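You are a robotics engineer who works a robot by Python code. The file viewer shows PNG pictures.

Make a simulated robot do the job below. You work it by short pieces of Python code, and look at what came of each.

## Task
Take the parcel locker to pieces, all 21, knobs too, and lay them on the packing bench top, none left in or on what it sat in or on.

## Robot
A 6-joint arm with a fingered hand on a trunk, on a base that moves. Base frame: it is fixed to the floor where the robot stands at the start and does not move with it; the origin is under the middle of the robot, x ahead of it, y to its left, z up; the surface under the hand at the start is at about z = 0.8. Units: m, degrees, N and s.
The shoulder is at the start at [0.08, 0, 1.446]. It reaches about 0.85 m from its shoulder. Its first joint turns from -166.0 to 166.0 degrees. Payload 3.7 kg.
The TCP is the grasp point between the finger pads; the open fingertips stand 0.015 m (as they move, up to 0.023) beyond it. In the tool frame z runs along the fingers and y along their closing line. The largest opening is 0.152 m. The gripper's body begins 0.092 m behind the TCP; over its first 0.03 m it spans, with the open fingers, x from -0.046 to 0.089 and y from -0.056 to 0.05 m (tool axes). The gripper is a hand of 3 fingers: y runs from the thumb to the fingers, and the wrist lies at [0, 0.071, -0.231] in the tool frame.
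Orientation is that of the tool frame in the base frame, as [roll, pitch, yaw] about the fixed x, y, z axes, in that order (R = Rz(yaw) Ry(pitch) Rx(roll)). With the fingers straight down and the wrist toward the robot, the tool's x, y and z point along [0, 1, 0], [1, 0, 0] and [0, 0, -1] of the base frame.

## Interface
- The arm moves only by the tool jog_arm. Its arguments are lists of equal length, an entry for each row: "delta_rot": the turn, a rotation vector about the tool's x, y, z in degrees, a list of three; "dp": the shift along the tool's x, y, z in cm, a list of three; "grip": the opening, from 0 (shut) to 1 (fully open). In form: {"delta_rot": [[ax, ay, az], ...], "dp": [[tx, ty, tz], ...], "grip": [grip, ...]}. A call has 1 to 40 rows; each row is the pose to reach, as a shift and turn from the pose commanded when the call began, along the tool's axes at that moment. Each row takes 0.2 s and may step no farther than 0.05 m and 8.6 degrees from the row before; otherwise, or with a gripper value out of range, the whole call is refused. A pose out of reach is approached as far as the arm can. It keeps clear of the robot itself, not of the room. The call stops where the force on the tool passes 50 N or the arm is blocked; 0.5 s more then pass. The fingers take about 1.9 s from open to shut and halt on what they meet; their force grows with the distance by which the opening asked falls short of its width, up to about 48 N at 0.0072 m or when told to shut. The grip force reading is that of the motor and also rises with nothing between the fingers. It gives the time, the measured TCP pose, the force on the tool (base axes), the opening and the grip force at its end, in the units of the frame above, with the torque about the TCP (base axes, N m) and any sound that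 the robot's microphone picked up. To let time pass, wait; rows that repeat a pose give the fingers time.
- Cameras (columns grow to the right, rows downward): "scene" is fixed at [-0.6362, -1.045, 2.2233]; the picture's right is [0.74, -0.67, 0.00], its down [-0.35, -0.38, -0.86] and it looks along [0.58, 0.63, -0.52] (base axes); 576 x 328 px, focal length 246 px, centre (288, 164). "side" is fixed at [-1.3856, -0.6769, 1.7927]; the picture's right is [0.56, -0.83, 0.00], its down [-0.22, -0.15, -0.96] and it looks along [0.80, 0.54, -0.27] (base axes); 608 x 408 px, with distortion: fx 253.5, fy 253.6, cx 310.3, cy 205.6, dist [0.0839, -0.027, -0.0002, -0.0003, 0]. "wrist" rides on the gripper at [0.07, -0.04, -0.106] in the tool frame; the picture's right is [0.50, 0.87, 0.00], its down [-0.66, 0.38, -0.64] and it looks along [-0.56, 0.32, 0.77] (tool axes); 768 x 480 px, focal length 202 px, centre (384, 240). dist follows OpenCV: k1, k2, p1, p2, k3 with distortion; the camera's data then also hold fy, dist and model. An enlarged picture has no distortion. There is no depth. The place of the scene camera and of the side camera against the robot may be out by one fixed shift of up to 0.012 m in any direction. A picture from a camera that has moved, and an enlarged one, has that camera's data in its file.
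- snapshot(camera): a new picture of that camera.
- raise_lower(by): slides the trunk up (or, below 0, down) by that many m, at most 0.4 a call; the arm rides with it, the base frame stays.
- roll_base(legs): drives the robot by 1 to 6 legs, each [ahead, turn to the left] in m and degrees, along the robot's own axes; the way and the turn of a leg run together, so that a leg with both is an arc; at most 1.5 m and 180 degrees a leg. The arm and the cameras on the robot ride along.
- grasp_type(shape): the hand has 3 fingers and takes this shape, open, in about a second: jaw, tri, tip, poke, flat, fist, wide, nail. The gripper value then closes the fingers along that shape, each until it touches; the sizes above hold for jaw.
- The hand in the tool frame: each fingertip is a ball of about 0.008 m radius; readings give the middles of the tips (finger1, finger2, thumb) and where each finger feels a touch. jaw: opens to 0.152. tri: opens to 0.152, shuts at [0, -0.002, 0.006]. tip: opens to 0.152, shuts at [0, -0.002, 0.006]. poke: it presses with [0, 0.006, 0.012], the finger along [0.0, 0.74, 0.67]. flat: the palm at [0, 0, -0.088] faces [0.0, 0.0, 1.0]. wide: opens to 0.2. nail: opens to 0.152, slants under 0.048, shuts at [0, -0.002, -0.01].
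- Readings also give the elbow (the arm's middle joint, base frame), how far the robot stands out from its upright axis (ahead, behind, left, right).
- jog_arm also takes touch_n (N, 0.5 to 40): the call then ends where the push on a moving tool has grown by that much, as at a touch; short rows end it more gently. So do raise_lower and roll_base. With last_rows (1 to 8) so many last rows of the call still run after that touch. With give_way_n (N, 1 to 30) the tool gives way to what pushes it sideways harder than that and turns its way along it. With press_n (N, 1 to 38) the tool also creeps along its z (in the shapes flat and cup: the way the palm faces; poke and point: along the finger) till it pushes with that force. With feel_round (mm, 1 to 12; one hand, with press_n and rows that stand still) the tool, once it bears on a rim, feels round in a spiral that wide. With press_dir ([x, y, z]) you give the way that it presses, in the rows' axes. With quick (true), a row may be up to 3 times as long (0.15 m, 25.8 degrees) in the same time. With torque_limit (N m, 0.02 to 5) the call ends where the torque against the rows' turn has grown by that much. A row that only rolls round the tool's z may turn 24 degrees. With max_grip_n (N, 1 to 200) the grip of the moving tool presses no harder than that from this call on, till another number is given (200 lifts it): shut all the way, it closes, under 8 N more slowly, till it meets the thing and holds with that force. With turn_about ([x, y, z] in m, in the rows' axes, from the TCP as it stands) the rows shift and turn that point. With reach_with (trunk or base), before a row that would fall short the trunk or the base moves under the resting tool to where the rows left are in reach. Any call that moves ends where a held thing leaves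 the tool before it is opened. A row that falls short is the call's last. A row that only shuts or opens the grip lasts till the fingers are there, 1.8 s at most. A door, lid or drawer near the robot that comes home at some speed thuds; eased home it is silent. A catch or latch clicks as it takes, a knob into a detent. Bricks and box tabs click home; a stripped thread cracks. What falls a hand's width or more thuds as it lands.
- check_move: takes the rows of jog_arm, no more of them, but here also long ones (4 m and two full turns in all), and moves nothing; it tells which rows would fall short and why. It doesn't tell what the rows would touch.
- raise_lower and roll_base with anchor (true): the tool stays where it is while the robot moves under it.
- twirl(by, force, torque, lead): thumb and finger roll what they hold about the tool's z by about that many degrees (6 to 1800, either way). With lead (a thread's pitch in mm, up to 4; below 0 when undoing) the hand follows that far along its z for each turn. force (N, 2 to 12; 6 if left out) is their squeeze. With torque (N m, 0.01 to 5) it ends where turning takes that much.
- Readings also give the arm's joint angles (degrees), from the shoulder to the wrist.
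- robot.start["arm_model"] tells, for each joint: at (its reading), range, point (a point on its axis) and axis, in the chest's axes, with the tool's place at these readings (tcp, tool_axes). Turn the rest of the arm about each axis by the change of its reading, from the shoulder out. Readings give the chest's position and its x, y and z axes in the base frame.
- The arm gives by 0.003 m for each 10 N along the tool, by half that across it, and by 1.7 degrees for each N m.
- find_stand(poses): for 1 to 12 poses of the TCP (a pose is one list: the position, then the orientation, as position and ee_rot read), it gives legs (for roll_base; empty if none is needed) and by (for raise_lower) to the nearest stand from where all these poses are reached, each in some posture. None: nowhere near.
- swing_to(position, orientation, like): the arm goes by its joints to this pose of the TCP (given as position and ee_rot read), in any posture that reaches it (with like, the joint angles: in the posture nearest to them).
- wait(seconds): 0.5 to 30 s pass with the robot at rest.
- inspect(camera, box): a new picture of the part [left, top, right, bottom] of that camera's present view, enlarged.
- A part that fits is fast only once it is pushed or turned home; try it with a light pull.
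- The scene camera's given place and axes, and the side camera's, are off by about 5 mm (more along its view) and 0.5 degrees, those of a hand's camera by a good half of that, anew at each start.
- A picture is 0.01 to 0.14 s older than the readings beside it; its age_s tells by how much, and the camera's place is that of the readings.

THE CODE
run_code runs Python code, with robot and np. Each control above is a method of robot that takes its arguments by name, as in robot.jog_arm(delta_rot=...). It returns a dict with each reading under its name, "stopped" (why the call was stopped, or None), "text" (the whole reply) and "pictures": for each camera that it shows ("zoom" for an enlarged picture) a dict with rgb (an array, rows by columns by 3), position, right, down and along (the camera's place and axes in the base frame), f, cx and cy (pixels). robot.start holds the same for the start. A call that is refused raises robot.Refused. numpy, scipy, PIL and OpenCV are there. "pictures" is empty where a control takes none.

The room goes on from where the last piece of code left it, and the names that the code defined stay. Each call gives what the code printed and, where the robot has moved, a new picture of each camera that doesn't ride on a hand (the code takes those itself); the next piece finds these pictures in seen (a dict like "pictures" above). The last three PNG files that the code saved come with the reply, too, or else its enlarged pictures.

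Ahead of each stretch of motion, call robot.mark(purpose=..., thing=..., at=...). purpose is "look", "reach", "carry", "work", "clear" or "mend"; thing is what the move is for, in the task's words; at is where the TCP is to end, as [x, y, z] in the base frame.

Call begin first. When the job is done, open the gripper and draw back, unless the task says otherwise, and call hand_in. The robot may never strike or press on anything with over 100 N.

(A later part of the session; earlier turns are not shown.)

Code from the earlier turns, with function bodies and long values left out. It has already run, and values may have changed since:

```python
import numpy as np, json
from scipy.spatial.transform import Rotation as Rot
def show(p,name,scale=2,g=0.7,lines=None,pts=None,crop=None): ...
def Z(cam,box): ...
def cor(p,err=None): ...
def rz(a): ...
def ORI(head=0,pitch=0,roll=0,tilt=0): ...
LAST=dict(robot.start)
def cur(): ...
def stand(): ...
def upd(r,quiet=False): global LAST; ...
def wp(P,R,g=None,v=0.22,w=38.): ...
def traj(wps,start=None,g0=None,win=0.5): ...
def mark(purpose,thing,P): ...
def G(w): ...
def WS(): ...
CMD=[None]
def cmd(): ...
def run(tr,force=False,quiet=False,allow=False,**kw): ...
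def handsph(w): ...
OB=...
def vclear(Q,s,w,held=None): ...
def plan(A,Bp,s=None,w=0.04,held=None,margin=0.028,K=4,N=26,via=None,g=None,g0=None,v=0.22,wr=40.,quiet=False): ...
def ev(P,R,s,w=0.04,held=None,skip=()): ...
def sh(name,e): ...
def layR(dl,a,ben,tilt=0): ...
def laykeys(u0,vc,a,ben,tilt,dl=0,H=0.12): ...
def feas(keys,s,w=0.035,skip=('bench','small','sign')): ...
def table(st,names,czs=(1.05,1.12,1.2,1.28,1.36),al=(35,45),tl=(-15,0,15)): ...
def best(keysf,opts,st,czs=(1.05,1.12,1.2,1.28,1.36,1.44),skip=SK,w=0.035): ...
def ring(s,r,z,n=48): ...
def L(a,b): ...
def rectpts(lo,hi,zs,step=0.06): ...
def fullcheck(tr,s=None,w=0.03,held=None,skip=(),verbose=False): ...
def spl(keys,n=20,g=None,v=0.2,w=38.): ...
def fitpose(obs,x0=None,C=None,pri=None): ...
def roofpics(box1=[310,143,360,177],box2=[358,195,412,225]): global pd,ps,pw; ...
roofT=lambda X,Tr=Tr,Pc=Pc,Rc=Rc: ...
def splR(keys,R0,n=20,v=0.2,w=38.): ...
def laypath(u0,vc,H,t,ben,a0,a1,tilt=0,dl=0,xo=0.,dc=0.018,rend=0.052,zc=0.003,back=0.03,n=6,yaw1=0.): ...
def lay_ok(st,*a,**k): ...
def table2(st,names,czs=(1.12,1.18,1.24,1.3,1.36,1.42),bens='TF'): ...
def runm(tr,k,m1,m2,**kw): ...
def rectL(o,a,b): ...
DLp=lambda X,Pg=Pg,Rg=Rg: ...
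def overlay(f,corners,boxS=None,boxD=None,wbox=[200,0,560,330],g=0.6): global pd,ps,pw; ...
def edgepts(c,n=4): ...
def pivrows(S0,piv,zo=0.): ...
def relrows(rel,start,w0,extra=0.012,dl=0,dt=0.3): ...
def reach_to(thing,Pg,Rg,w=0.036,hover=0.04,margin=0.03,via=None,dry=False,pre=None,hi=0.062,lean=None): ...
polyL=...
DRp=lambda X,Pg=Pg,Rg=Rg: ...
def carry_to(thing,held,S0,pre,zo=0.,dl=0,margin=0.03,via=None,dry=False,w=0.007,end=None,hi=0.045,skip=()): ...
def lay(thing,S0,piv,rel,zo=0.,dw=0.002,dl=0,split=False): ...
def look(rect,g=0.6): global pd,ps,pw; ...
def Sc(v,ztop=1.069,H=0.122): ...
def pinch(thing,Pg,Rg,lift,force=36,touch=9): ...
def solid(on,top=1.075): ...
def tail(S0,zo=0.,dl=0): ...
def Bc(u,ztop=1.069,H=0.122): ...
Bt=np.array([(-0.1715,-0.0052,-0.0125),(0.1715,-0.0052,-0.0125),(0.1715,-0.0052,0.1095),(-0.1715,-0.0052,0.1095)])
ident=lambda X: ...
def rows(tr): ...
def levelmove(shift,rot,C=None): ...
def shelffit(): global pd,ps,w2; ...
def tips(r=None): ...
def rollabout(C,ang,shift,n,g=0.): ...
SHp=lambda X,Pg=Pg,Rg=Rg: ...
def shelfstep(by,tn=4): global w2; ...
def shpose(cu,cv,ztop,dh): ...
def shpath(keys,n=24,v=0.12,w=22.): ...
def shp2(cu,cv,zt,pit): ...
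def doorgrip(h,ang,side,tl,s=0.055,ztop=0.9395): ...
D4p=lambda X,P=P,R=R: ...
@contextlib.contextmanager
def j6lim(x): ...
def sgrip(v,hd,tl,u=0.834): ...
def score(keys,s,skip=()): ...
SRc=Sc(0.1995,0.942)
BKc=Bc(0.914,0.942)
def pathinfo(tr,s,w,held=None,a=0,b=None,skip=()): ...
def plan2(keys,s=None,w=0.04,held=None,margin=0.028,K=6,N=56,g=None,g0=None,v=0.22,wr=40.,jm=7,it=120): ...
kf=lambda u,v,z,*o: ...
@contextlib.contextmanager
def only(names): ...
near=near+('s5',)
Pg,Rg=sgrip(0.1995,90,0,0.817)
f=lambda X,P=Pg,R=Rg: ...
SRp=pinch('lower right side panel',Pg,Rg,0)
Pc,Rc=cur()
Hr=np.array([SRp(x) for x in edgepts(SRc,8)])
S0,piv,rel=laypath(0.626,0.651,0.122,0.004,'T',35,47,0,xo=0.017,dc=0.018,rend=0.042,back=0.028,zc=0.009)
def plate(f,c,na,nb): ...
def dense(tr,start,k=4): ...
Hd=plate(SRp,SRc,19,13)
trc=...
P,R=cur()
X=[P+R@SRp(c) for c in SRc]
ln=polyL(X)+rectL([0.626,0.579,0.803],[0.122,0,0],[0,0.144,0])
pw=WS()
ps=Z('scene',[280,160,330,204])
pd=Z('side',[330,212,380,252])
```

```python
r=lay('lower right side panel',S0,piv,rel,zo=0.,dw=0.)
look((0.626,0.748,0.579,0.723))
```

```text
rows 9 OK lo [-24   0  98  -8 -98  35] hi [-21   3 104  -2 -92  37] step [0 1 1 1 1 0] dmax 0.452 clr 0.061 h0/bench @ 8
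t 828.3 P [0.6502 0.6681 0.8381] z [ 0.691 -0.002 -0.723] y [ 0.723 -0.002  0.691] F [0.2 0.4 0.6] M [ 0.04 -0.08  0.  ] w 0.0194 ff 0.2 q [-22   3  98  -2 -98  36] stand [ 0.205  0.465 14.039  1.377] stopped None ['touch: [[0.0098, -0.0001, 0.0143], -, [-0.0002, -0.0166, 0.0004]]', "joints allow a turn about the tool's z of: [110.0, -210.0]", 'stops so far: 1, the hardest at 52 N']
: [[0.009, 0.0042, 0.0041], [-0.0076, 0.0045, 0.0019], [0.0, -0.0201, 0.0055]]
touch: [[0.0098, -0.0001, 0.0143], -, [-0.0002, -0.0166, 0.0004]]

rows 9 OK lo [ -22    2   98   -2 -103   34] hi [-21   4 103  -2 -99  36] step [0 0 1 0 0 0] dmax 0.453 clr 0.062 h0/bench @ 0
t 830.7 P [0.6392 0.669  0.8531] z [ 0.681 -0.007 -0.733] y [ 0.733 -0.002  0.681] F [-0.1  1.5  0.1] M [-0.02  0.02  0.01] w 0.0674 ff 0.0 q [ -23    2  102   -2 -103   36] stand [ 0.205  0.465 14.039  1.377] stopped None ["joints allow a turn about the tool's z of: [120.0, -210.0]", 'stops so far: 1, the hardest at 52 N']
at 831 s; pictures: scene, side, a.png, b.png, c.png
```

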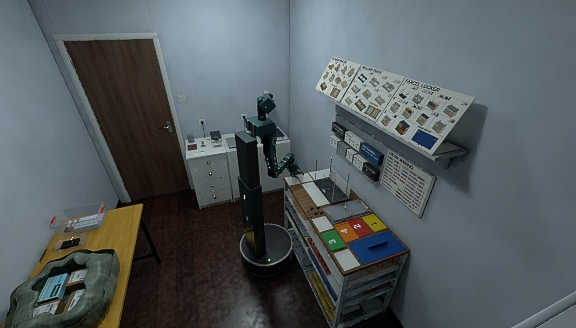

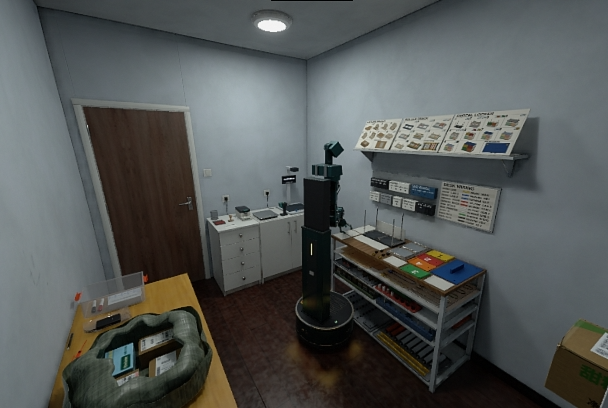

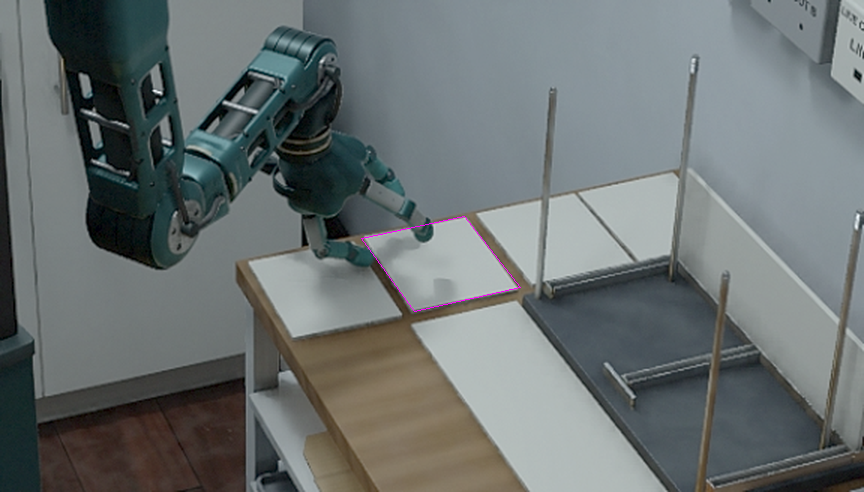

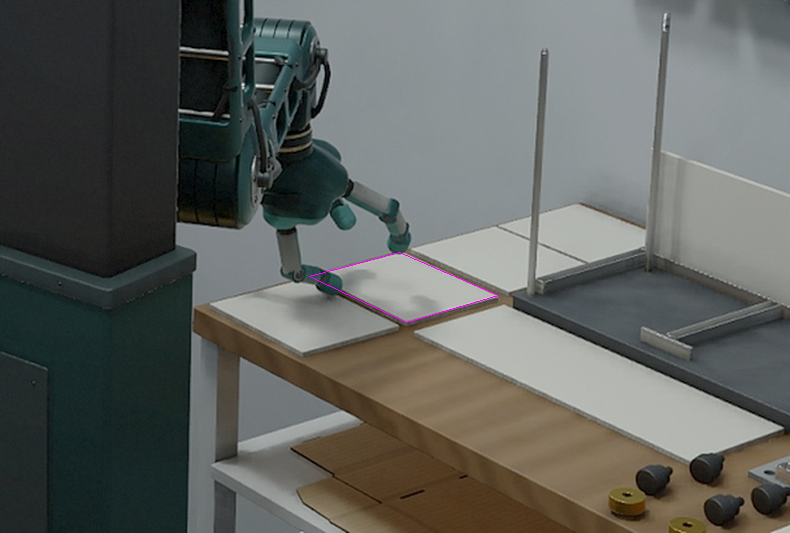

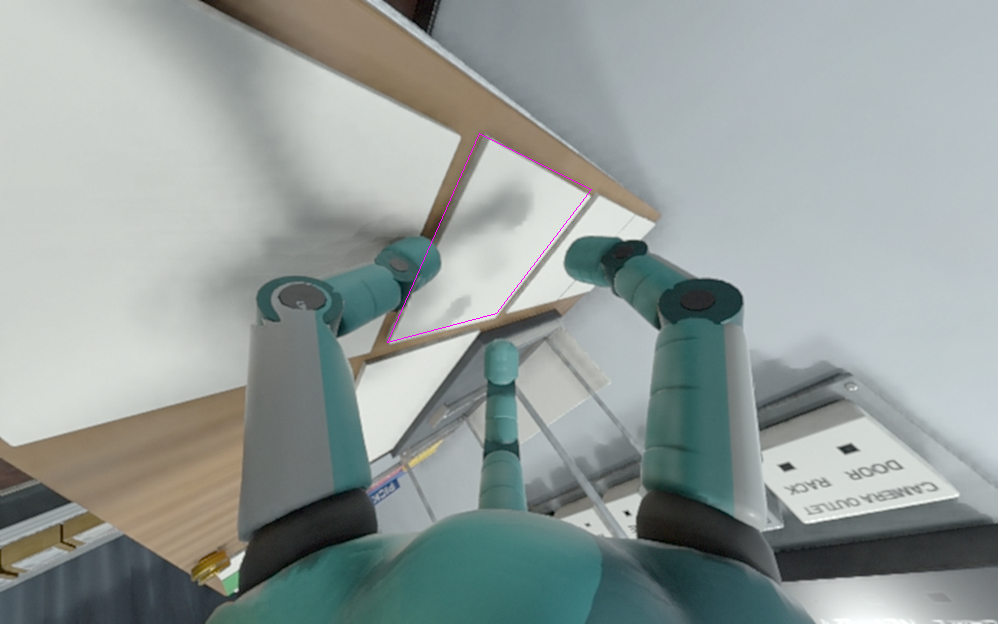

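```python
OB['s6']=([0.626,0.578,0.8],[0.75,0.723,0.808]);near=near+('s6','s3')
print('Bt',np.round(np.array(Bt),4) if not callable(Bt) else Bt)
st=stand();Pc,Rc=cmd()
for pit in (-10,-13,-16):
    Rb=ORI(180,pit,0,0);Pb=np.array([0.9075,0.3685,0.930])
    print('pitch',pit,'pick',np.round(ev(Pb,Rb,st)['q']),'%.3f'%ev(Pb,Rb,st)['d'],[(z_,round(e['clr'],3),e['what'][0],int(e['what'][1]),int(e['jm'])) for z_,e in ((z_,ev(Pb+[0,0,z_],Rb,(*st[:3],min(st[3]+z_,1.475)),0.03 if z_==0 else 0.01,None,('BK',))) for z_ in (0,0.05,0.1,0.15,0.2,0.25,0.29))])
S0,piv,rel=laypath(0.483,0.3865,0.122,0.004,'F',45,48,0,dc=0.018,rend=0.042,back=0.028,zc=0.0045,ex=0.006)
for cz in (1.36,1.42,1.475):
    print(cz,[(np.round(e['q']).astype(int).tolist(),round(e['d'],3),round(e['col'],3),round(e['clr'],3),e['what'][0]) for e in (ev(k[0],k[1],(*st[:3],cz),0.03,None,('BK',)) for k in ((S0[0]+[-0.012,0,0.04],S0[1]),piv[-1],rel[-1]))])
print(np.round(S0[0],4),[ (np.round(k[0],4).tolist(),round(k[2],3)) for k in list(piv)+list(rel)])
```

```text
Bt [[-0.1715 -0.0052 -0.0125]
 [ 0.1715 -0.0052 -0.0125]
 [ 0.1715 -0.0052  0.1095]
 [-0.1715 -0.0052  0.1095]]
pitch -10 pick [ 27.  45.  50.  14. -46. 162.] 0.577 [(0, np.float64(0.052), 'boxes', 0, 9), (0.05, np.float64(0.025), 'boxes', 5, 9), (0.1, np.float64(0.022), 'boxes', 13, 9), (0.15, np.float64(0.011), 'boxes', 13, 6), (0.2, np.float64(0.011), 'boxes', 13, 4), (0.25, np.float64(0.011), 'boxes', 13, 3), (0.29, np.float64(0.011), 'boxes', 13, 2)]
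pitch -13 pick [ 27.  42.  54.  15. -45. 162.] 0.569 [(0, np.float64(0.055), 'wall', 13, 10), (0.05, np.float64(0.031), 'boxes', 5, 10), (0.1, np.float64(0.022), 'boxes', 13, 10), (0.15, np.float64(0.014), 'boxes', 13, 7), (0.2, np.float64(0.014), 'boxes', 13, 5), (0.25, np.float64(0.014), 'boxes', 13, 3), (0.29, np.float64(0.014), 'boxes', 13, 2)]
pitch -16 pick [ 27.  39.  58.  16. -43. 160.] 0.563 [(0, np.float64(0.056), 'rodR', 5, 11), (0.05, np.float64(0.037), 'boxes', 5, 11), (0.1, np.float64(0.023), 'boxes', 13, 11), (0.15, np.float64(0.017), 'boxes', 13, 7), (0.2, np.float64(0.017), 'boxes', 13, 5), (0.25, np.float64(0.017), 'boxes', 13, 3), (0.29, np.float64(0.017), 'boxes', 13, 2)]
1.36 [([93, -34, 126, 85, -79, 93], np.float64(0.343), np.float64(0.088), np.float64(0.094), 'bench'), ([99, -31, 107, 84, -83, 77], np.float64(0.42), np.float64(0.096), np.float64(0.003), 'bench'), ([110, -32, 109, 81, -94, 77], np.float64(0.413), np.float64(0.123), np.float64(0.014), 'bench')]
1.42 [([93, -32, 112, 87, -78, 81], np.float64(0.4), np.float64(0.084), np.float64(0.094), 'bench'), ([99, -26, 90, 85, -82, 65], np.float64(0.479), np.float64(0.088), np.float64(0.003), 'bench'), ([110, -27, 92, 80, -92, 65], np.float64(0.471), np.float64(0.113), np.float64(0.014), 'bench')]
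1.475 [([93, -28, 98, 89, -78, 70], np.float64(0.454), np.float64(0.079), np.float64(0.094), 'bench'), ([99, -20, 71, 87, -81, 52], np.float64(0.533), np.float64(0.082), np.float64(0.003), 'bench'), ([110, -21, 74, 80, -90, 53], np.float64(0.525), np.float64(0.101), np.float64(0.014), 'bench')]
[0.5266 0.3865 0.8792] [([0.5201, 0.3865, 0.8723], np.float64(0.01)), ([0.514, 0.3865, 0.8642], np.float64(0.011)), ([0.5087, 0.3865, 0.8557], np.float64(0.013)), ([0.5044, 0.3865, 0.8466], np.float64(0.016)), ([0.5011, 0.3865, 0.8373], np.float64(0.02)), ([0.4988, 0.3865, 0.8276], np.float64(0.024)), ([0.5002, 0.3865, 0.8288], np.float64(0.032)), ([0.4984, 0.3865, 0.83], np.float64(0.039)), ([0.4935, 0.3865, 0.8313], np.float64(0.046)), ([0.4886, 0.3865, 0.8325], np.float64(0.053)), ([0.4838, 0.3865, 0.8337], np.float64(0.061)), ([0.4789, 0.3865, 0.8349], np.float64(0.068))]
at 831 s; pictures: none, as the robot has not moved
```

```python
Rb=ORI(180,-16,0,0);Pb=np.array([0.9075,0.3685,0.930])
Pb1=Pb-Rb[:,2]*0.008+[0,0,0.028]
pre=[wp(Pc+[-0.004,0.0,0.028],Rc,G(0.055),v=0.12)]
with only(near):
    wps=plan2([(pre[-1][0],Rc),kf(0.655,0.57,0.90,-25,45),kf(0.71,0.45,0.94,-75,20,0,15),kf(0.81,0.39,0.99,-135,-5,0,10),(Pb-Rb[:,2]*0.03+[0,0,0.035],Rb)],w=0.034,margin=0.034,g=G(0.03),g0=G(0.055))
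    trR=traj(pre+wps+[wp(Pb1,Rb,v=0.1)],start=(Pc,Rc));pathinfo(trR,st,0.034,a=3,b=-3);fullcheck(trR,w=0.034,verbose=True)
print(robot.check_move(**rows(trR))['text'][:200])
s2=(*st[:3],1.475);A1=(Pb+[0,0,0.098],Rb)
Hb=plate(ident,Bt,15,5);Hb=np.r_[Hb,[(sx*0.148,-0.0052,z) for sx in (-1,1) for z in np.linspace(-0.0125,0.1095,9)]]
Hbd=plate(ident,Bt,44,13)
with only([k for k in near if k!='BK']):
    wps=plan2([A1,kf(0.90,0.3685,1.13,180,-22),kf(0.85,0.3685,1.195,180,-38),kf(0.76,0.37,1.2,180,-45),kf(0.64,0.375,1.17,180,-42),kf(0.55,0.383,1.03,180,-42),(S0[0]+[-0.012,0,0.045],S0[1])],s=s2,w=0.01,held=Hb,margin=0.028,v=0.15,wr=30,K=7,jm=5)
    trB=traj(wps+tail(S0,0.002),start=A1,win=0.5);pathinfo(trB,s2,0.01,Hbd,a=2,b=-5)
    for P,R,g in trB: 
        e=ev(P,R,s2,0.01,Hbd);print(np.round(P,3),'z',np.round(R[:,2],2),'x',np.round(R[:,0],2),np.round(e['q']).astype(int),'%.3f'%e['clr'],e['what'][0],'own %.3f'%e['col'])
```

```text
rows 31 len 0.50 rot 181 clr 0.033 ('rodFL', np.int64(5)) @ 16 jm 8 dmax 0.546 own 0.079 zmax 0.99 umin 0.64
[0.638 0.669 0.858] [ -22    2  103   -2 -104   36] d 0.433 clr 0.019 ('s6', np.int64(12)) col 0.116 jm 11(4)
[0.637 0.667 0.87 ] [ -22    2  106   -2 -106   37] d 0.423 clr 0.031 ('s3', np.int64(12)) col 0.115 jm 9(4)
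[0.638 0.659 0.883] [ -21    2  109    0 -107   39] d 0.411 clr 0.043 ('s6', np.int64(12)) col 0.113 jm 8(4)
[0.642 0.646 0.89 ] [ -18    1  112    2 -107   42] d 0.401 clr 0.051 ('s6', np.int64(12)) col 0.108 jm 8(4)
[0.646 0.632 0.896] [ -15    0  114    5 -105   46] d 0.392 clr 0.057 ('s6', np.int64(12)) col 0.103 jm 10(4)
[0.65  0.617 0.902] [ -12   -1  116    7 -104   49] d 0.385 clr 0.063 ('s6', np.int64(12)) col 0.099 jm 11(4)
[0.655 0.602 0.908] [  -9   -2  118    9 -102   53] d 0.377 clr 0.070 ('s6', np.int64(12)) col 0.094 jm 13(4)
[0.658 0.587 0.914] [  -6   -2  119   12 -100   56] d 0.371 clr 0.075 ('rodFL', np.int64(6)) col 0.090 jm 15(4)
[0.662 0.572 0.92 ] [ -2  -3 121  14 -99  60] d 0.364 clr 0.060 ('rodFL', np.int64(6)) col 0.087 jm 16(4)
[0.666 0.557 0.927] [  1  -4 122  17 -97  63] d 0.359 clr 0.049 ('rodFL', np.int64(6)) col 0.083 jm 18(4)
[0.67  0.542 0.933] [  5  -4 124  20 -95  66] d 0.354 clr 0.042 ('rodFL', np.int64(6)) col 0.081 jm 20(4)
[0.673 0.527 0.939] [  8  -4 125  22 -93  70] d 0.349 clr 0.039 ('rodFL', np.int64(6)) col 0.079 jm 22(4)
[0.678 0.513 0.946] [ 11  -4 125  24 -91  73] d 0.346 clr 0.042 ('rodFL', np.int64(6)) col 0.079 jm 22(2)
[0.682 0.498 0.952] [ 14  -4 126  26 -89  77] d 0.344 clr 0.050 ('rodFL', np.int64(6)) col 0.081 jm 21(2)
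[0.688 0.484 0.958] [ 17  -3 126  28 -87  81] d 0.344 clr 0.046 ('rodFL', np.int64(12)) col 0.084 jm 21(2)
[0.694 0.471 0.963] [ 20  -2 126  29 -85  85] d 0.345 clr 0.039 ('rodFL', np.int64(5)) col 0.089 jm 21(2)
[0.702 0.459 0.967] [ 22  -1 125  30 -84  90] d 0.348 clr 0.033 ('rodFL', np.int64(5)) col 0.096 jm 22(2)
[0.711 0.447 0.971] [ 23   1 123  31 -82  95] d 0.354 clr 0.034 ('rodFL', np.int64(13)) col 0.106 jm 24(2)
[0.723 0.435 0.973] [ 25   3 121  31 -80 100] d 0.363 clr 0.033 ('rodFL', np.int64(13)) col 0.119 jm 26(2)
[0.739 0.424 0.975] [ 26   6 118  30 -78 107] d 0.376 clr 0.043 ('rodFL', np.int64(13)) col 0.135 jm 29(2)
[0.758 0.415 0.977] [ 26  10 114  29 -76 114] d 0.393 clr 0.043 ('rodFL', np.int64(0)) col 0.154 jm 33(2)
[0.778 0.407 0.979] [ 26  14 109  27 -74 121] d 0.411 clr 0.049 ('rodFL', np.int64(0)) col 0.175 jm 38(2)
[0.798 0.401 0.981] [ 26  18 104  25 -71 128] d 0.430 clr 0.060 ('rodFL', np.int64(0)) col 0.195 jm 43(2)
[0.818 0.395 0.983] [ 26  22  99  23 -69 135] d 0.450 clr 0.072 ('BK', np.int64(12)) col 0.215 jm 37(5)
[0.838 0.389 0.986] [ 27  26  93  20 -66 142] d 0.469 clr 0.058 ('BK', np.int64(12)) col 0.233 jm 30(5)
[0.857 0.383 0.988] [ 27  30  87  18 -64 149] d 0.488 clr 0.047 ('BK', np.int64(12)) col 0.250 jm 23(5)
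[0.876 0.376 0.991] [ 27  34  81  16 -61 156] d 0.507 clr 0.043 ('BK', np.int64(12)) col 0.266 jm 16(5)
[0.892 0.371 0.989] [ 27  37  75  14 -57 162] d 0.524 clr 0.040 ('BK', np.int64(12)) col 0.278 jm 10(5)
[0.901 0.369 0.98 ] [ 27  39  69  14 -54 164] d 0.537 clr 0.028 ('BK', np.int64(6)) col 0.284 jm 8(5)
[0.904 0.368 0.97 ] [ 27  39  67  14 -51 163] d 0.544 clr 0.018 ('BK', np.int64(6)) col 0.285 jm 9(5)
[0.905 0.368 0.966] [ 27  39  66  14 -51 163] d 0.546 clr 0.014 ('BK', np.int64(6)) col 0.286 jm 9(5)
n 31 dmax 0.546 jm 8 clr 0.014 ('BK', np.int64(6)) @ 30 own 0.079 step [3 4 6 3 3 7]
every row is in reach
fingertips at the last pose, as now bent (base frame): [[0.947, -0.027, 0.954], [0.975, 0.04, 0.954], [1.017, -0.016, 0.971]]
  rows 31 len 0.70 rot 59 clr 0.013 ('rodL', np.int64(54)) @ 2 jm 7 dmax 0.560 own 0.039 zmax 1.20 umin 0.52
[0.909 0.368 1.032] z [ 0.3   0.   -0.96] x [-0. -1. -0.] [ 27  39  59  17 -43 160] 0.008 rodL own 0.209
[0.912 0.368 1.044] z [ 0.35  0.   -0.94] x [-0. -1. -0.] [ 28  37  64  18 -42 160] 0.011 rodL own 0.209
[0.915 0.368 1.066] z [ 0.44  0.   -0.9 ] x [-0. -1. -0.] [ 28  34  70  20 -40 159] 0.013 rodL own 0.210
[0.915 0.368 1.091] z [ 0.51  0.   -0.86] x [-0. -1. -0.] [ 29  32  77  21 -40 159] 0.015 rodL own 0.211
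[0.91  0.366 1.117] z [ 0.56 -0.   -0.83] x [-0. -1.  0.] [ 29  30  83  22 -42 159] 0.025 rodL own 0.209
[0.9   0.362 1.141] z [ 0.57 -0.   -0.82] x [-0. -1. -0.] [ 30  30  89  21 -47 161] 0.029 boxes own 0.205
[0.884 0.358 1.161] z [ 0.58  0.   -0.81] x [-0.   -1.   -0.01] [ 31  28  96  22 -51 162] 0.028 boxes own 0.202
[0.864 0.356 1.177] z [ 0.62  0.   -0.78] x [-0.   -1.   -0.01] [ 33  25 103  23 -52 162] 0.028 rodR own 0.200
[0.841 0.356 1.19 ] z [ 0.67  0.   -0.74] x [-0. -1. -0.] [ 34  21 110  26 -52 161] 0.025 rodL own 0.197
[0.816 0.355 1.198] z [ 0.71 -0.01 -0.71] x [ 0.   -1.    0.02] [ 36  16 117  28 -52 159] 0.025 rodL own 0.176
[0.79  0.354 1.2  ] z [ 0.72 -0.03 -0.69] x [ 0.   -1.    0.04] [ 37  12 122  30 -53 157] 0.028 rodL own 0.156
[0.765 0.352 1.198] z [ 0.72 -0.05 -0.69] x [ 0.   -1.    0.08] [ 39   9 127  31 -54 154] 0.042 rodL own 0.138
[0.74  0.35  1.193] z [ 0.72 -0.08 -0.69] x [ 0.01 -0.99  0.12] [ 41   5 131  33 -56 151] 0.064 rodL own 0.120
[0.715 0.348 1.186] z [ 0.7 -0.1 -0.7] x [ 0.01 -0.99  0.15] [ 43   2 134  35 -58 148] 0.041 rodFL own 0.104
[0.691 0.346 1.178] z [ 0.69 -0.11 -0.72] x [ 0.02 -0.99  0.17] [ 46  -2 137  37 -59 145] 0.026 rodFL own 0.087
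[0.666 0.345 1.166] z [ 0.67 -0.12 -0.73] x [ 0.03 -0.98  0.18] [ 49  -6 139  41 -61 141] 0.028 rodFL own 0.071
[0.643 0.345 1.15 ] z [ 0.66 -0.11 -0.74] x [ 0.04 -0.98  0.18] [ 53  -9 140  46 -62 136] 0.024 rodFR own 0.057
[0.624 0.346 1.131] z [ 0.65 -0.09 -0.76] x [ 0.06 -0.98  0.17] [ 57 -13 139  52 -63 130] 0.032 rodFR own 0.047
[0.608 0.348 1.109] z [ 0.64 -0.06 -0.76] x [ 0.08 -0.99  0.14] [ 62 -16 137  58 -64 124] 0.045 rodFR own 0.041
[0.596 0.351 1.087] z [ 0.65 -0.02 -0.76] x [ 0.1  -0.99  0.11] [ 66 -18 133  64 -65 117] 0.055 rodFR own 0.039
[0.584 0.353 1.064] z [ 0.65  0.01 -0.76] x [ 0.1  -0.99  0.08] [ 69 -20 129  70 -66 111] 0.064 rodFR own 0.040
[0.574 0.357 1.042] z [ 0.67  0.03 -0.75] x [ 0.1  -0.99  0.05] [ 73 -22 124  76 -67 104] 0.073 rodFR own 0.042
[0.563 0.361 1.019] z [ 0.68  0.05 -0.73] x [ 0.09 -1.    0.02] [ 77 -24 120  80 -69  98] 0.084 rodFR own 0.046
[0.551 0.366 0.997] z [ 0.68  0.05 -0.73] x [ 0.08 -1.    0.01] [ 80 -25 115  83 -71  92] 0.094 small own 0.051
[0.54  0.372 0.974] z [ 0.69  0.05 -0.72] x [ 0.07 -1.    0.  ] [ 84 -27 110  85 -73  85] 0.069 small own 0.057
[0.528 0.378 0.951] z [ 0.7   0.03 -0.72] x [ 0.04 -1.   -0.  ] [ 88 -28 106  87 -75  79] 0.048 small own 0.066
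[0.521 0.384 0.929] z [ 0.7   0.01 -0.71] x [ 0.02 -1.   -0.  ] [ 90 -28 100  89 -76  73] 0.028 small own 0.072
[0.521 0.386 0.908] z [ 0.71  0.   -0.71] x [ 0. -1. -0.] [ 90 -27  94  91 -75  68] 0.013 small own 0.070
[0.525 0.386 0.893] z [ 0.71 -0.   -0.71] x [-0. -1.  0.] [ 88 -26  90  93 -73  64] 0.008 b1 own 0.065
[0.526 0.386 0.886] z [ 0.71 -0.   -0.71] x [-0. -1.  0.] [ 87 -25  88  94 -72  63] 0.001 b1 own 0.063
[0.527 0.386 0.884] z [ 0.71 -0.   -0.71] x [-0. -1.  0.] [ 87 -25  87  94 -72  62] -0.001 b1 own 0.063
at 831 s; pictures: scene, side
```

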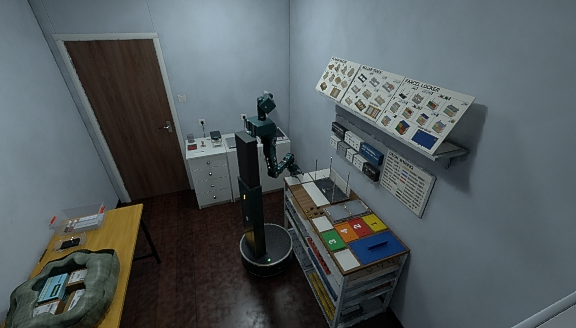

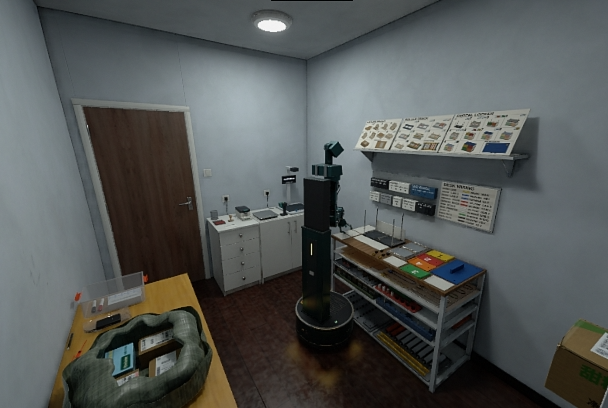

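```python
r=runm(trR,2,('clear','lower right side panel',trR[1][0]),('reach','lower back panel',Pb))
ln=polyL(BKc)
pw=Z('wrist',[160,40,600,400]);show(cor(pw),'c.png',1.3,g=0.6,lines=ln)
ps=Z('scene',[308,156,362,204]);show(cor(ps),'a.png',1.6,g=0.6,lines=ln)
pd=Z('side',[360,204,414,246]);show(cor(pd),'b.png',1.5,g=0.6,lines=ln)
print(np.round(Pb+np.array(LAST['fingertips'])@Rb.T,4))
```

```text
rows 2 OK lo [ -22    2  103   -2 -106   36] hi [ -22    2  106   -2 -104   37] step [0 0 3 0 2 1] dmax 0.433 clr 0.082 h0/bench @ 0
rows 29 OK lo [ -21   -4   66    0 -107   39] hi [ 27  39 126  31 -51 164] step [3 4 6 3 3 7] dmax 0.546 clr 0.043 h5/boxes @ 27
t 837.7 P [0.9067 0.3679 0.9667] z [ 0.274 -0.    -0.962] y [-0.962  0.001 -0.274] F [-0.7  0.3  0.2] M [0.02 0.02 0.02] w 0.0309 ff 0.1 q [ 27  39  66  14 -51 164] stand [ 0.205  0.465 14.039  1.377] stopped None ["joints allow a turn about the tool's z of: [0.0, -70.0]", 'stops so far: 1, the hardest at 52 N']
[[0.8974 0.3479 0.9215]
 [0.8975 0.3877 0.9208]
 [0.933  0.3689 0.9316]]
at 838 s; pictures: scene, side, c.png, a.png, b.png
```

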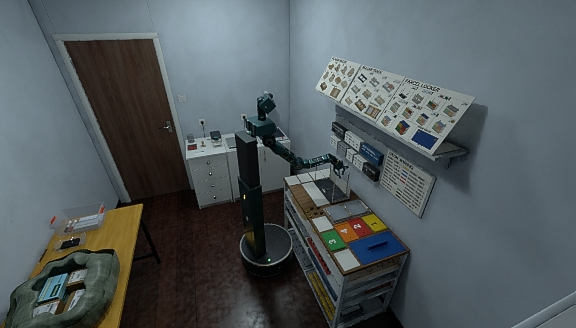

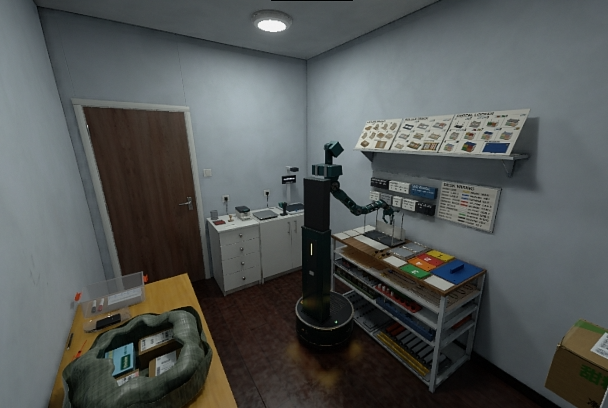

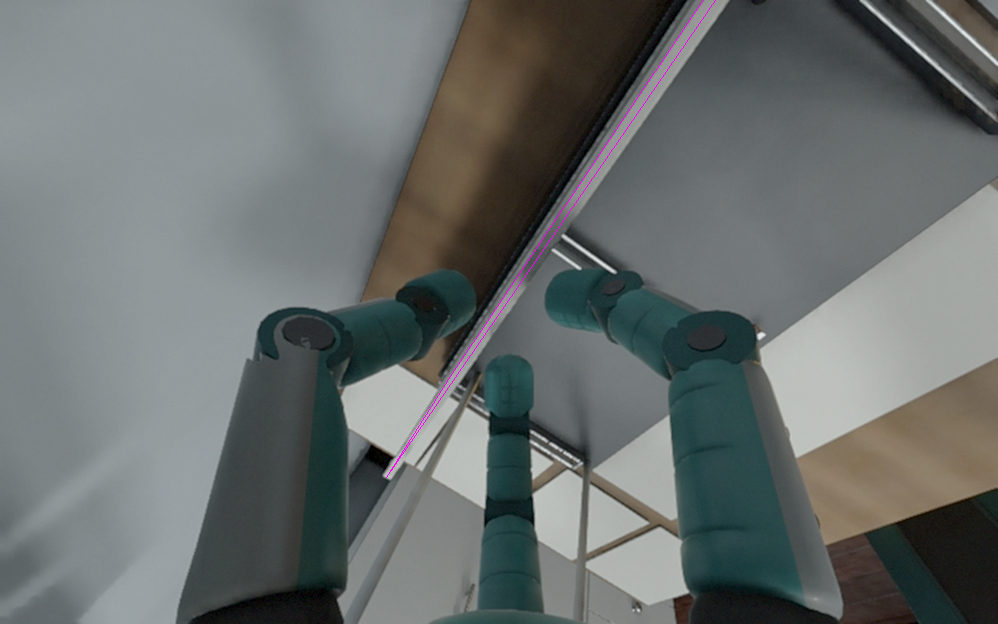

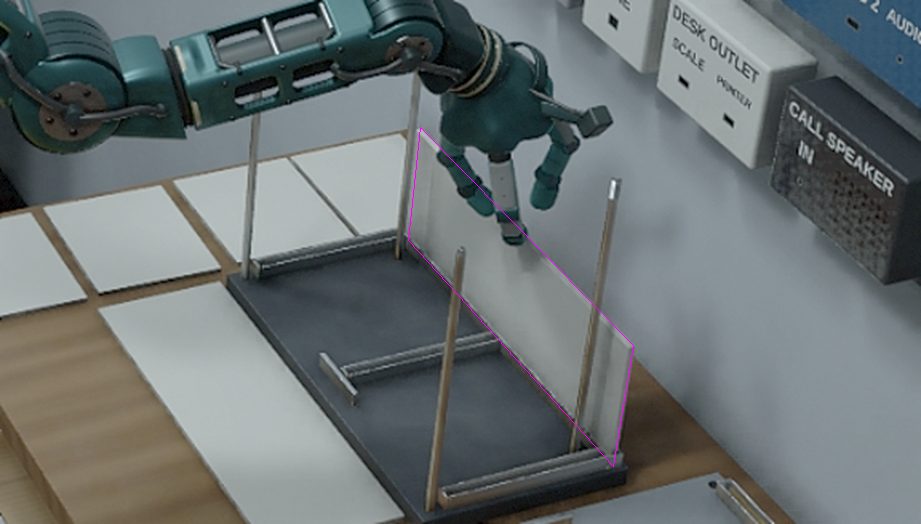

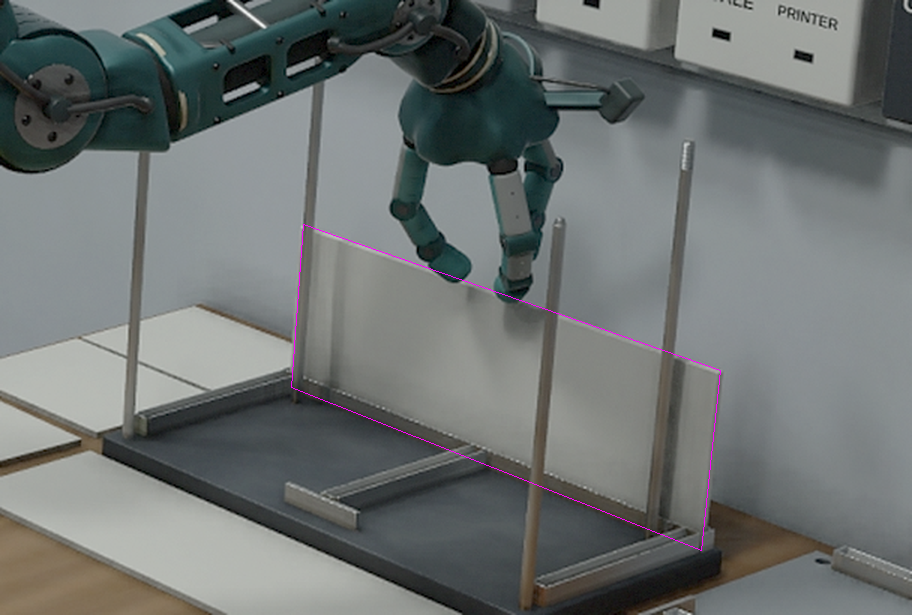

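```python
BKp=pinch('lower back panel',Pb,Rb,0);tips()
P,R=cur();mark('work','lower back panel',P+[0,0,0.098])
r=upd(robot.raise_lower(by=0.098,touch_n=10));CMD[0]=None;tips()
overlay(ident,Bt,boxS=[308,146,366,198],boxD=[360,194,418,238],wbox=[160,0,600,360])
```

```text
rows 5 OK lo [ 27  39  58  14 -50 161] hi [ 27  39  65  16 -43 163] step [0 0 2 1 2 1] dmax 0.563 clr 0.030 h1/locker @ 4
t 839.0 P [0.9078 0.3698 0.9284] z [ 0.272 -0.001 -0.962] y [-0.962  0.003 -0.272] F [-0.1  0.3 -0.3] M [ 0.02 -0.03 -0.01] w 0.0309 ff 0.0 q [ 27  39  58  16 -43 161] stand [ 0.205  0.465 14.039  1.377] stopped None ["joints allow a turn about the tool's z of: [0.0, -60.0]", 'stops so far: 1, the hardest at 52 N']
t 840.7 P [0.9066 0.3695 0.9293] z [ 0.266  0.002 -0.964] y [-0.964 -0.    -0.266] F [-3.4  0.6  1. ] M [ 0.01  0.36 -0.01] w 0.0062 ff 36.4 q [ 27  39  58  16 -44 161] stand [ 0.205  0.465 14.039  1.376] stopped None ['mean force: [-0.55, 0.29, 0.18]', 'touch: [-, -, [0.0003, -0.0106, 0.0046]]', "joints allow a turn about the tool's z of: [0.0, -60.0]", 'stops so far: 1, the hardest at 52 N']
tips tool [[0.0052, 0.0032, 0.0052], [-0.0048, 0.003, 0.0046], [0.0004, -0.0149, 0.006]] touch [None, None, [0.0003, -0.0106, 0.0046]]
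tips bench [[0.9049, 0.3643, 0.9234], [0.9049, 0.3743, 0.9241], [0.9226, 0.3691, 0.9275]]
t 847.3 P [0.9079 0.3699 1.0271] z [ 0.272 -0.    -0.962] y [-0.962  0.001 -0.272] F [ 0.6 -0.9 -1.4] M [0.02 0.01 0.03] w 0.0065 ff 36.0 q [ 27  39  59  16 -44 161] stand [ 0.207  0.463 14.039  1.473] stopped None ['touch: [-, -, [-0.0005, -0.0079, 0.0046]]', 'stops so far: 1, the hardest at 52 N']
tips tool [[0.0052, 0.0032, 0.0052], [-0.0048, 0.003, 0.0046], [-0.0006, -0.0128, 0.0053]] touch [None, None, [-0.0005, -0.0079, 0.0046]]
tips bench [[0.9063, 0.3647, 1.0212], [0.9063, 0.3747, 1.0219], [0.9217, 0.3705, 1.0255]]
at 847 s; pictures: scene, side, a.png, b.png, c.png
```

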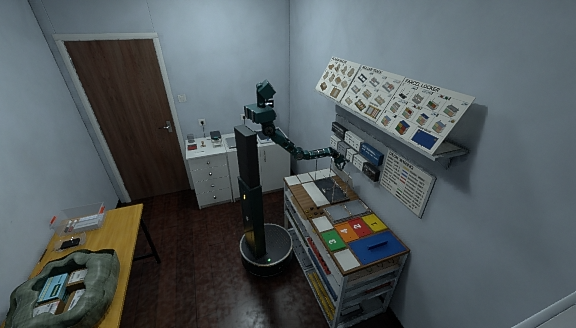

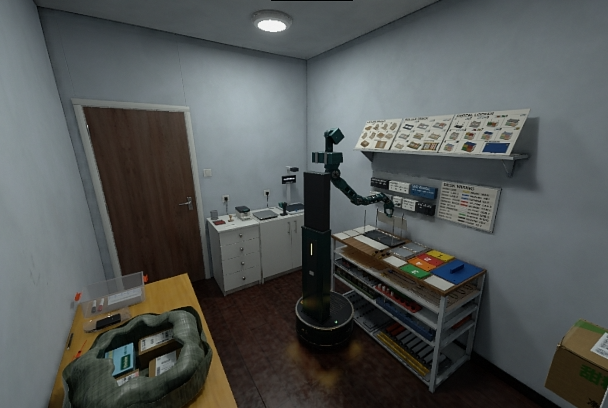

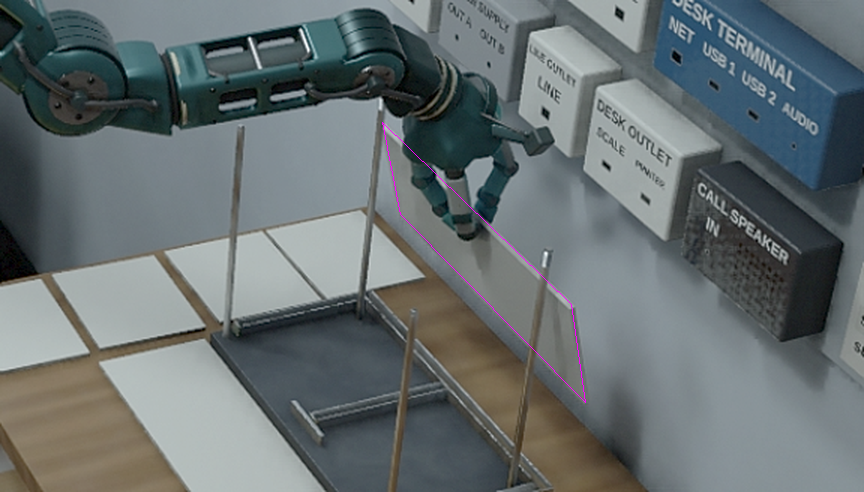

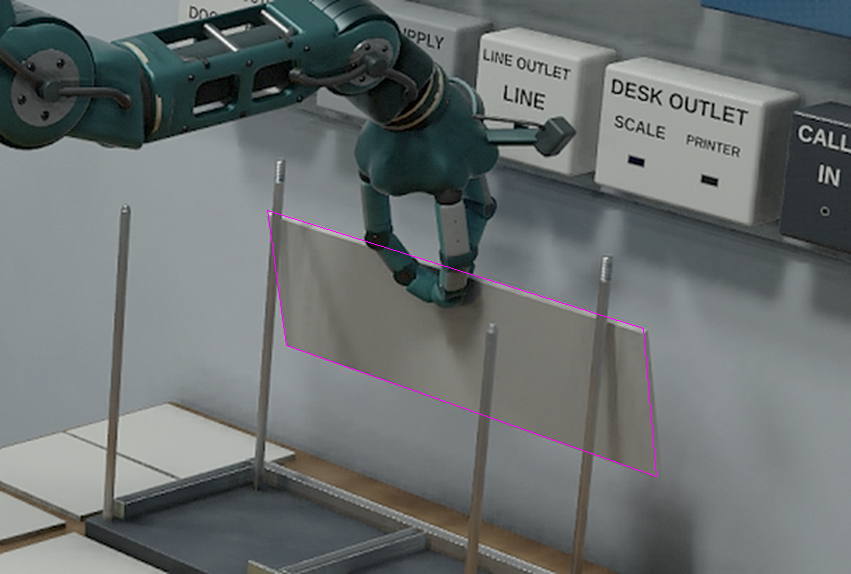

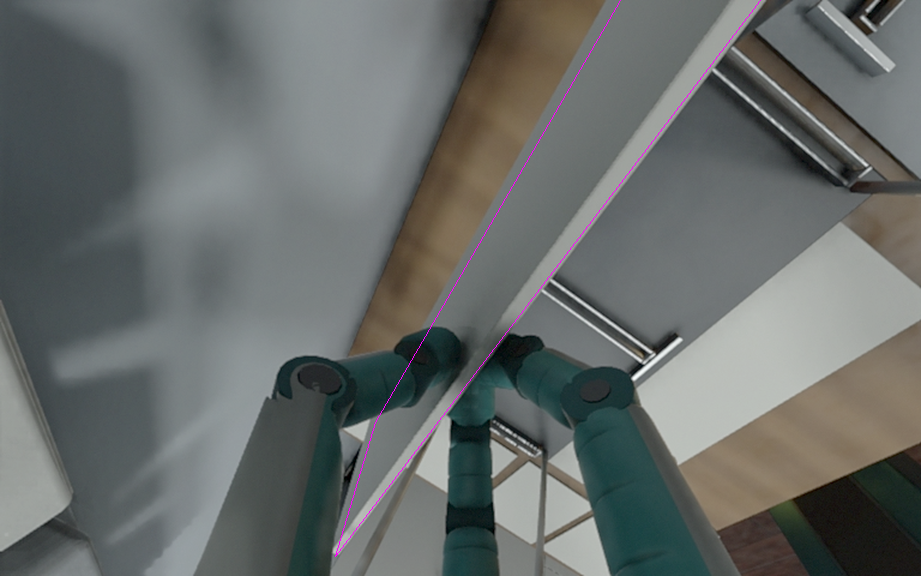

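```python
OB.pop('BK');A1=cur();st=stand()
with only(near):
    wps=plan2([A1,kf(0.912,0.367,1.11,180,-30),kf(0.86,0.36,1.185,180,-38),kf(0.77,0.36,1.205,180,-45),kf(0.65,0.36,1.165,180,-42),kf(0.56,0.375,1.02,180,-42),(S0[0]+[-0.012,0,0.045],S0[1])],w=0.01,held=Hb,margin=0.03,v=0.14,wr=28,K=7,jm=5)
    trB=traj(wps+[wp(S0[0]+[-0.005,0,0.016],S0[1],v=0.08)],start=A1,win=0.5);c,jm=pathinfo(trB,st,0.01,Hbd,a=4,b=-4)
    es=[ev(P,R,st,0.01,Hbd) for P,R,g in dense(trB,A1,2)]
    print([(int(e['clr']*1000),e['what'][0]) for e in es]);print('roll',max(abs(t[1][2,0]) for t in trB))
cm=robot.check_move(**rows(trB))['text'];print(cm[:100])
if cm.startswith('every') and min(e['clr'] for e in es[10:-10])>0.018 and min(e['clr'] for e in es[:10])>0.005 and jm>3:
    mark('carry','lower back panel',piv[-1][0]);r=run(trB)
    P,R=cur();X=[P+R@c for c in Bt];print(np.round(X,4).tolist())
    ln=polyL(X)+rectL([0.486,0.215,0.803],[0.122,0,0],[0,0.343,0])
    pw=WS();show(cor(pw),'c.png',1.4,g=0.6,lines=ln)
    ps=Z('scene',[280,176,336,226]);show(cor(ps),'a.png',1.6,g=0.6,lines=ln)
    pd=Z('side',[330,218,390,260]);show(cor(pd),'b.png',1.5,g=0.6,lines=ln)
```

```text
rows 32 len 0.70 rot 51 clr 0.023 ('rodL', np.int64(56)) @ 4 jm 7 dmax 0.559 own 0.040 zmax 1.20 umin 0.52
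[(8, 'rodL'), (8, 'rodL'), (9, 'rodL'), (10, 'rodL'), (11, 'rodL'), (12, 'rodL'), (12, 'rodL'), (13, 'rodL'), (17, 'rodL'), (22, 'rodL'), (25, 'rodL'), (28, 'rodL'), (29, 'rodL'), (29, 'rodL'), (28, 'rodL'), (28, 'rodL'), (27, 'rodL'), (28, 'rodR'), (26, 'rodL'), (26, 'rodR'), (27, 'rodL'), (30, 'rodL'), (30, 'rodL'), (33, 'rodL'), (37, 'rodL'), (43, 'rodL'), (52, 'rodL'), (62, 'rodL'), (65, 'rodFL'), (55, 'rodFL'), (46, 'rodFL'), (39, 'rodFL'), (35, 'rodFL'), (34, 'rodFL'), (30, 'rodFR'), (26, 'rodFR'), (26, 'rodFR'), (29, 'rodFR'), (34, 'rodFR'), (41, 'rodFR'), (47, 'rodFR'), (53, 'rodFR'), (58, 'rodFR'), (63, 'rodFR'), (68, 'rodFR'), (73, 'rodFR'), (78, 'rodFR'), (84, 'rodFR'), (89, 'rodFR'), (95, 'rodFR'), (99, 'small'), (86, 'small'), (74, 'small'), (62, 'small'), (51, 'small'), (40, 'small'), (31, 'small'), (23, 'small'), (17, 'small'), (12, 'small'), (11, 'small'), (10, 'small'), (10, 'small'), (10, 'small')]
roll 0.1461997413633928
every row is in reach
fingertips at the last pose, as now bent (base frame): [[0.629, 0.155, 0.889],
rows 32 OK lo [ 27 -29  60  16 -77  65] hi [ 92  38 140  92 -42 163] step [4 4 7 6 5 7] dmax 0.559 clr 0.038 h0/boxes @ 0
t 854.0 P [0.523  0.3856 0.893 ] z [ 0.705  0.001 -0.71 ] y [-0.71  -0.003 -0.705] F [-0.   0.9 -2.2] M [ 0.05  0.07 -0.02] w 0.0065 ff 35.9 q [ 89 -26  90  92 -74  64] stand [ 0.206  0.464 14.039  1.473] stopped None ['touch: [-, -, [-0.0002, -0.0077, 0.0047]]', "joints allow a turn about the tool's z of: [50.0, -200.0]", 'stops so far: 1, the hardest at 52 N']
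[[0.5174, 0.5572, 0.9052], [0.5183, 0.2142, 0.9058], [0.6043, 0.2142, 0.8193], [0.6034, 0.5572, 0.8187]]
at 854 s; pictures: scene, side, c.png, a.png, b.png
```

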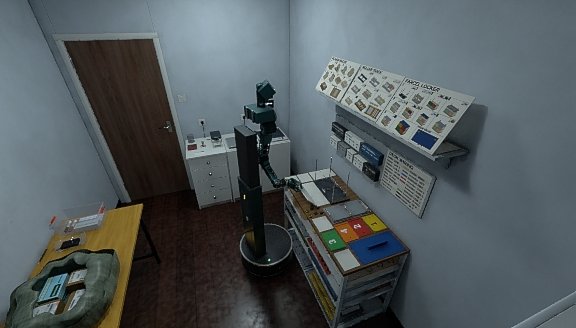

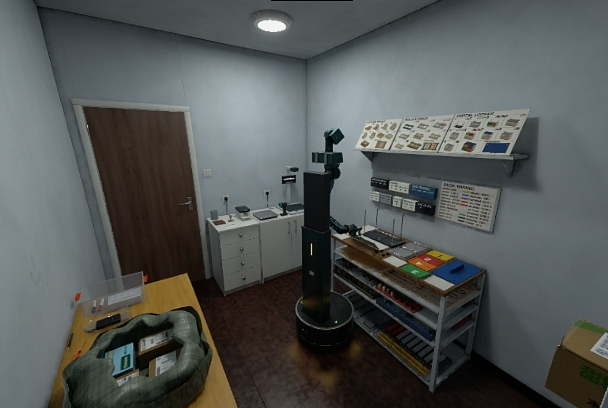

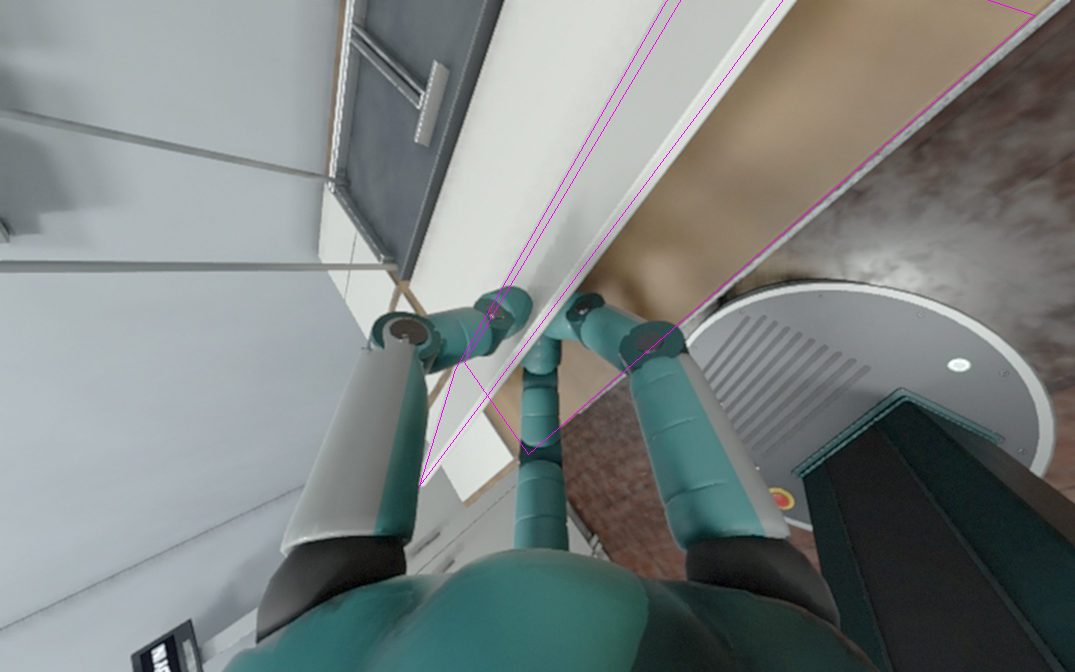

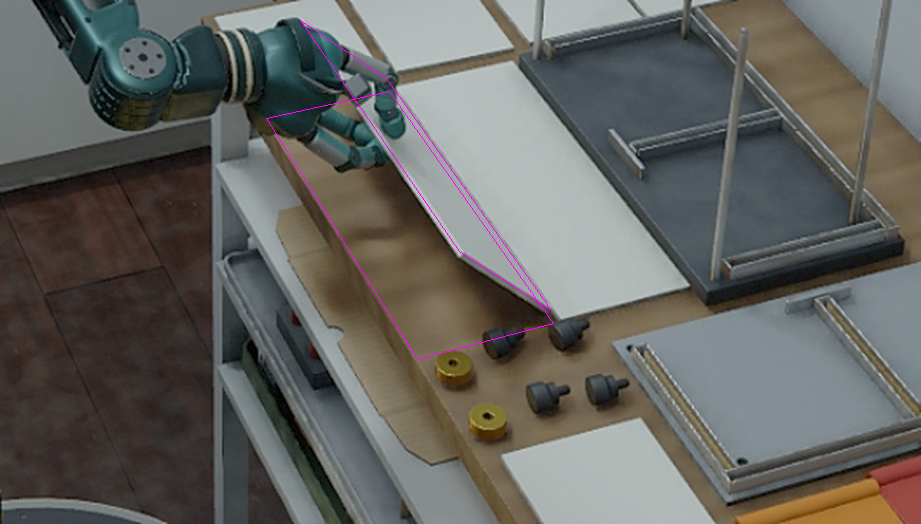

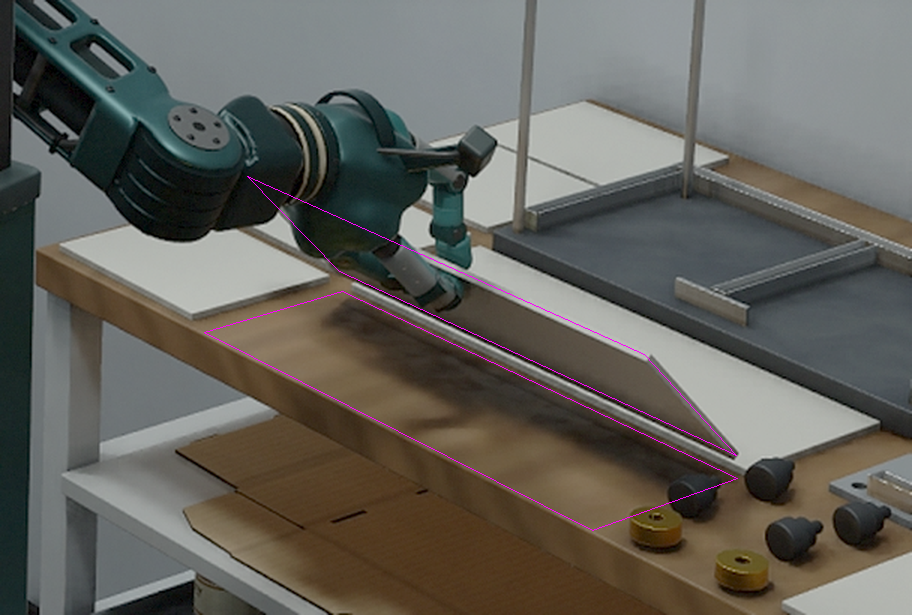

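```python
S0,piv,rel=laypath(0.483,0.3915,0.122,0.004,'F',45,48,0,dc=0.018,rend=0.042,back=0.028,zc=0.0045,ex=0.006)
r=run(traj([wp(S0[0]+[-0.001,0,0.009],S0[1],v=0.05),wp(S0[0]+[0,0,0.004],S0[1],v=0.04)],start=cmd(),win=0.3))
P,R=cur();X=[P+R@c for c in Bt];print(np.round(X,4).tolist())
ln=polyL(X)+rectL([0.486,0.22,0.803],[0.122,0,0],[0,0.343,0])
ps=Z('scene',[300,198,324,216]);show(cor(ps),'a.png',2.0,g=0.6,lines=ln)
pd=Z('side',[364,240,390,258]);show(cor(pd),'b.png',2.0,g=0.6,lines=ln)
pd=Z('side',[342,228,368,246]);show(cor(pd),'c.png',2.0,g=0.6,lines=ln)
```

```text
rows 3 OK lo [ 86 -26  88  92 -74  62] hi [ 88 -26  90  94 -72  64] step [2 0 2 1 2 2] dmax 0.487 clr 0.062 elbow/column @ 2
t 855.1 P [0.526  0.3913 0.8833] z [ 0.71   0.002 -0.705] y [-0.705  0.001 -0.71 ] F [ 0.5  0.3 -2.3] M [0.03 0.07 0.  ] w 0.0065 ff 36.4 q [ 87 -26  87  94 -73  62] stand [ 0.206  0.464 14.039  1.473] stopped None ['touch: [-, -, [0.0005, -0.0083, 0.0049]]', "joints allow a turn about the tool's z of: [40.0, -190.0]", 'stops so far: 1, the hardest at 52 N']
[[0.5206, 0.5628, 0.8961], [0.5209, 0.2198, 0.8955], [0.6075, 0.22, 0.8095], [0.6072, 0.563, 0.8101]]
at 855 s; pictures: scene, side, a.png, b.png, c.png
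```

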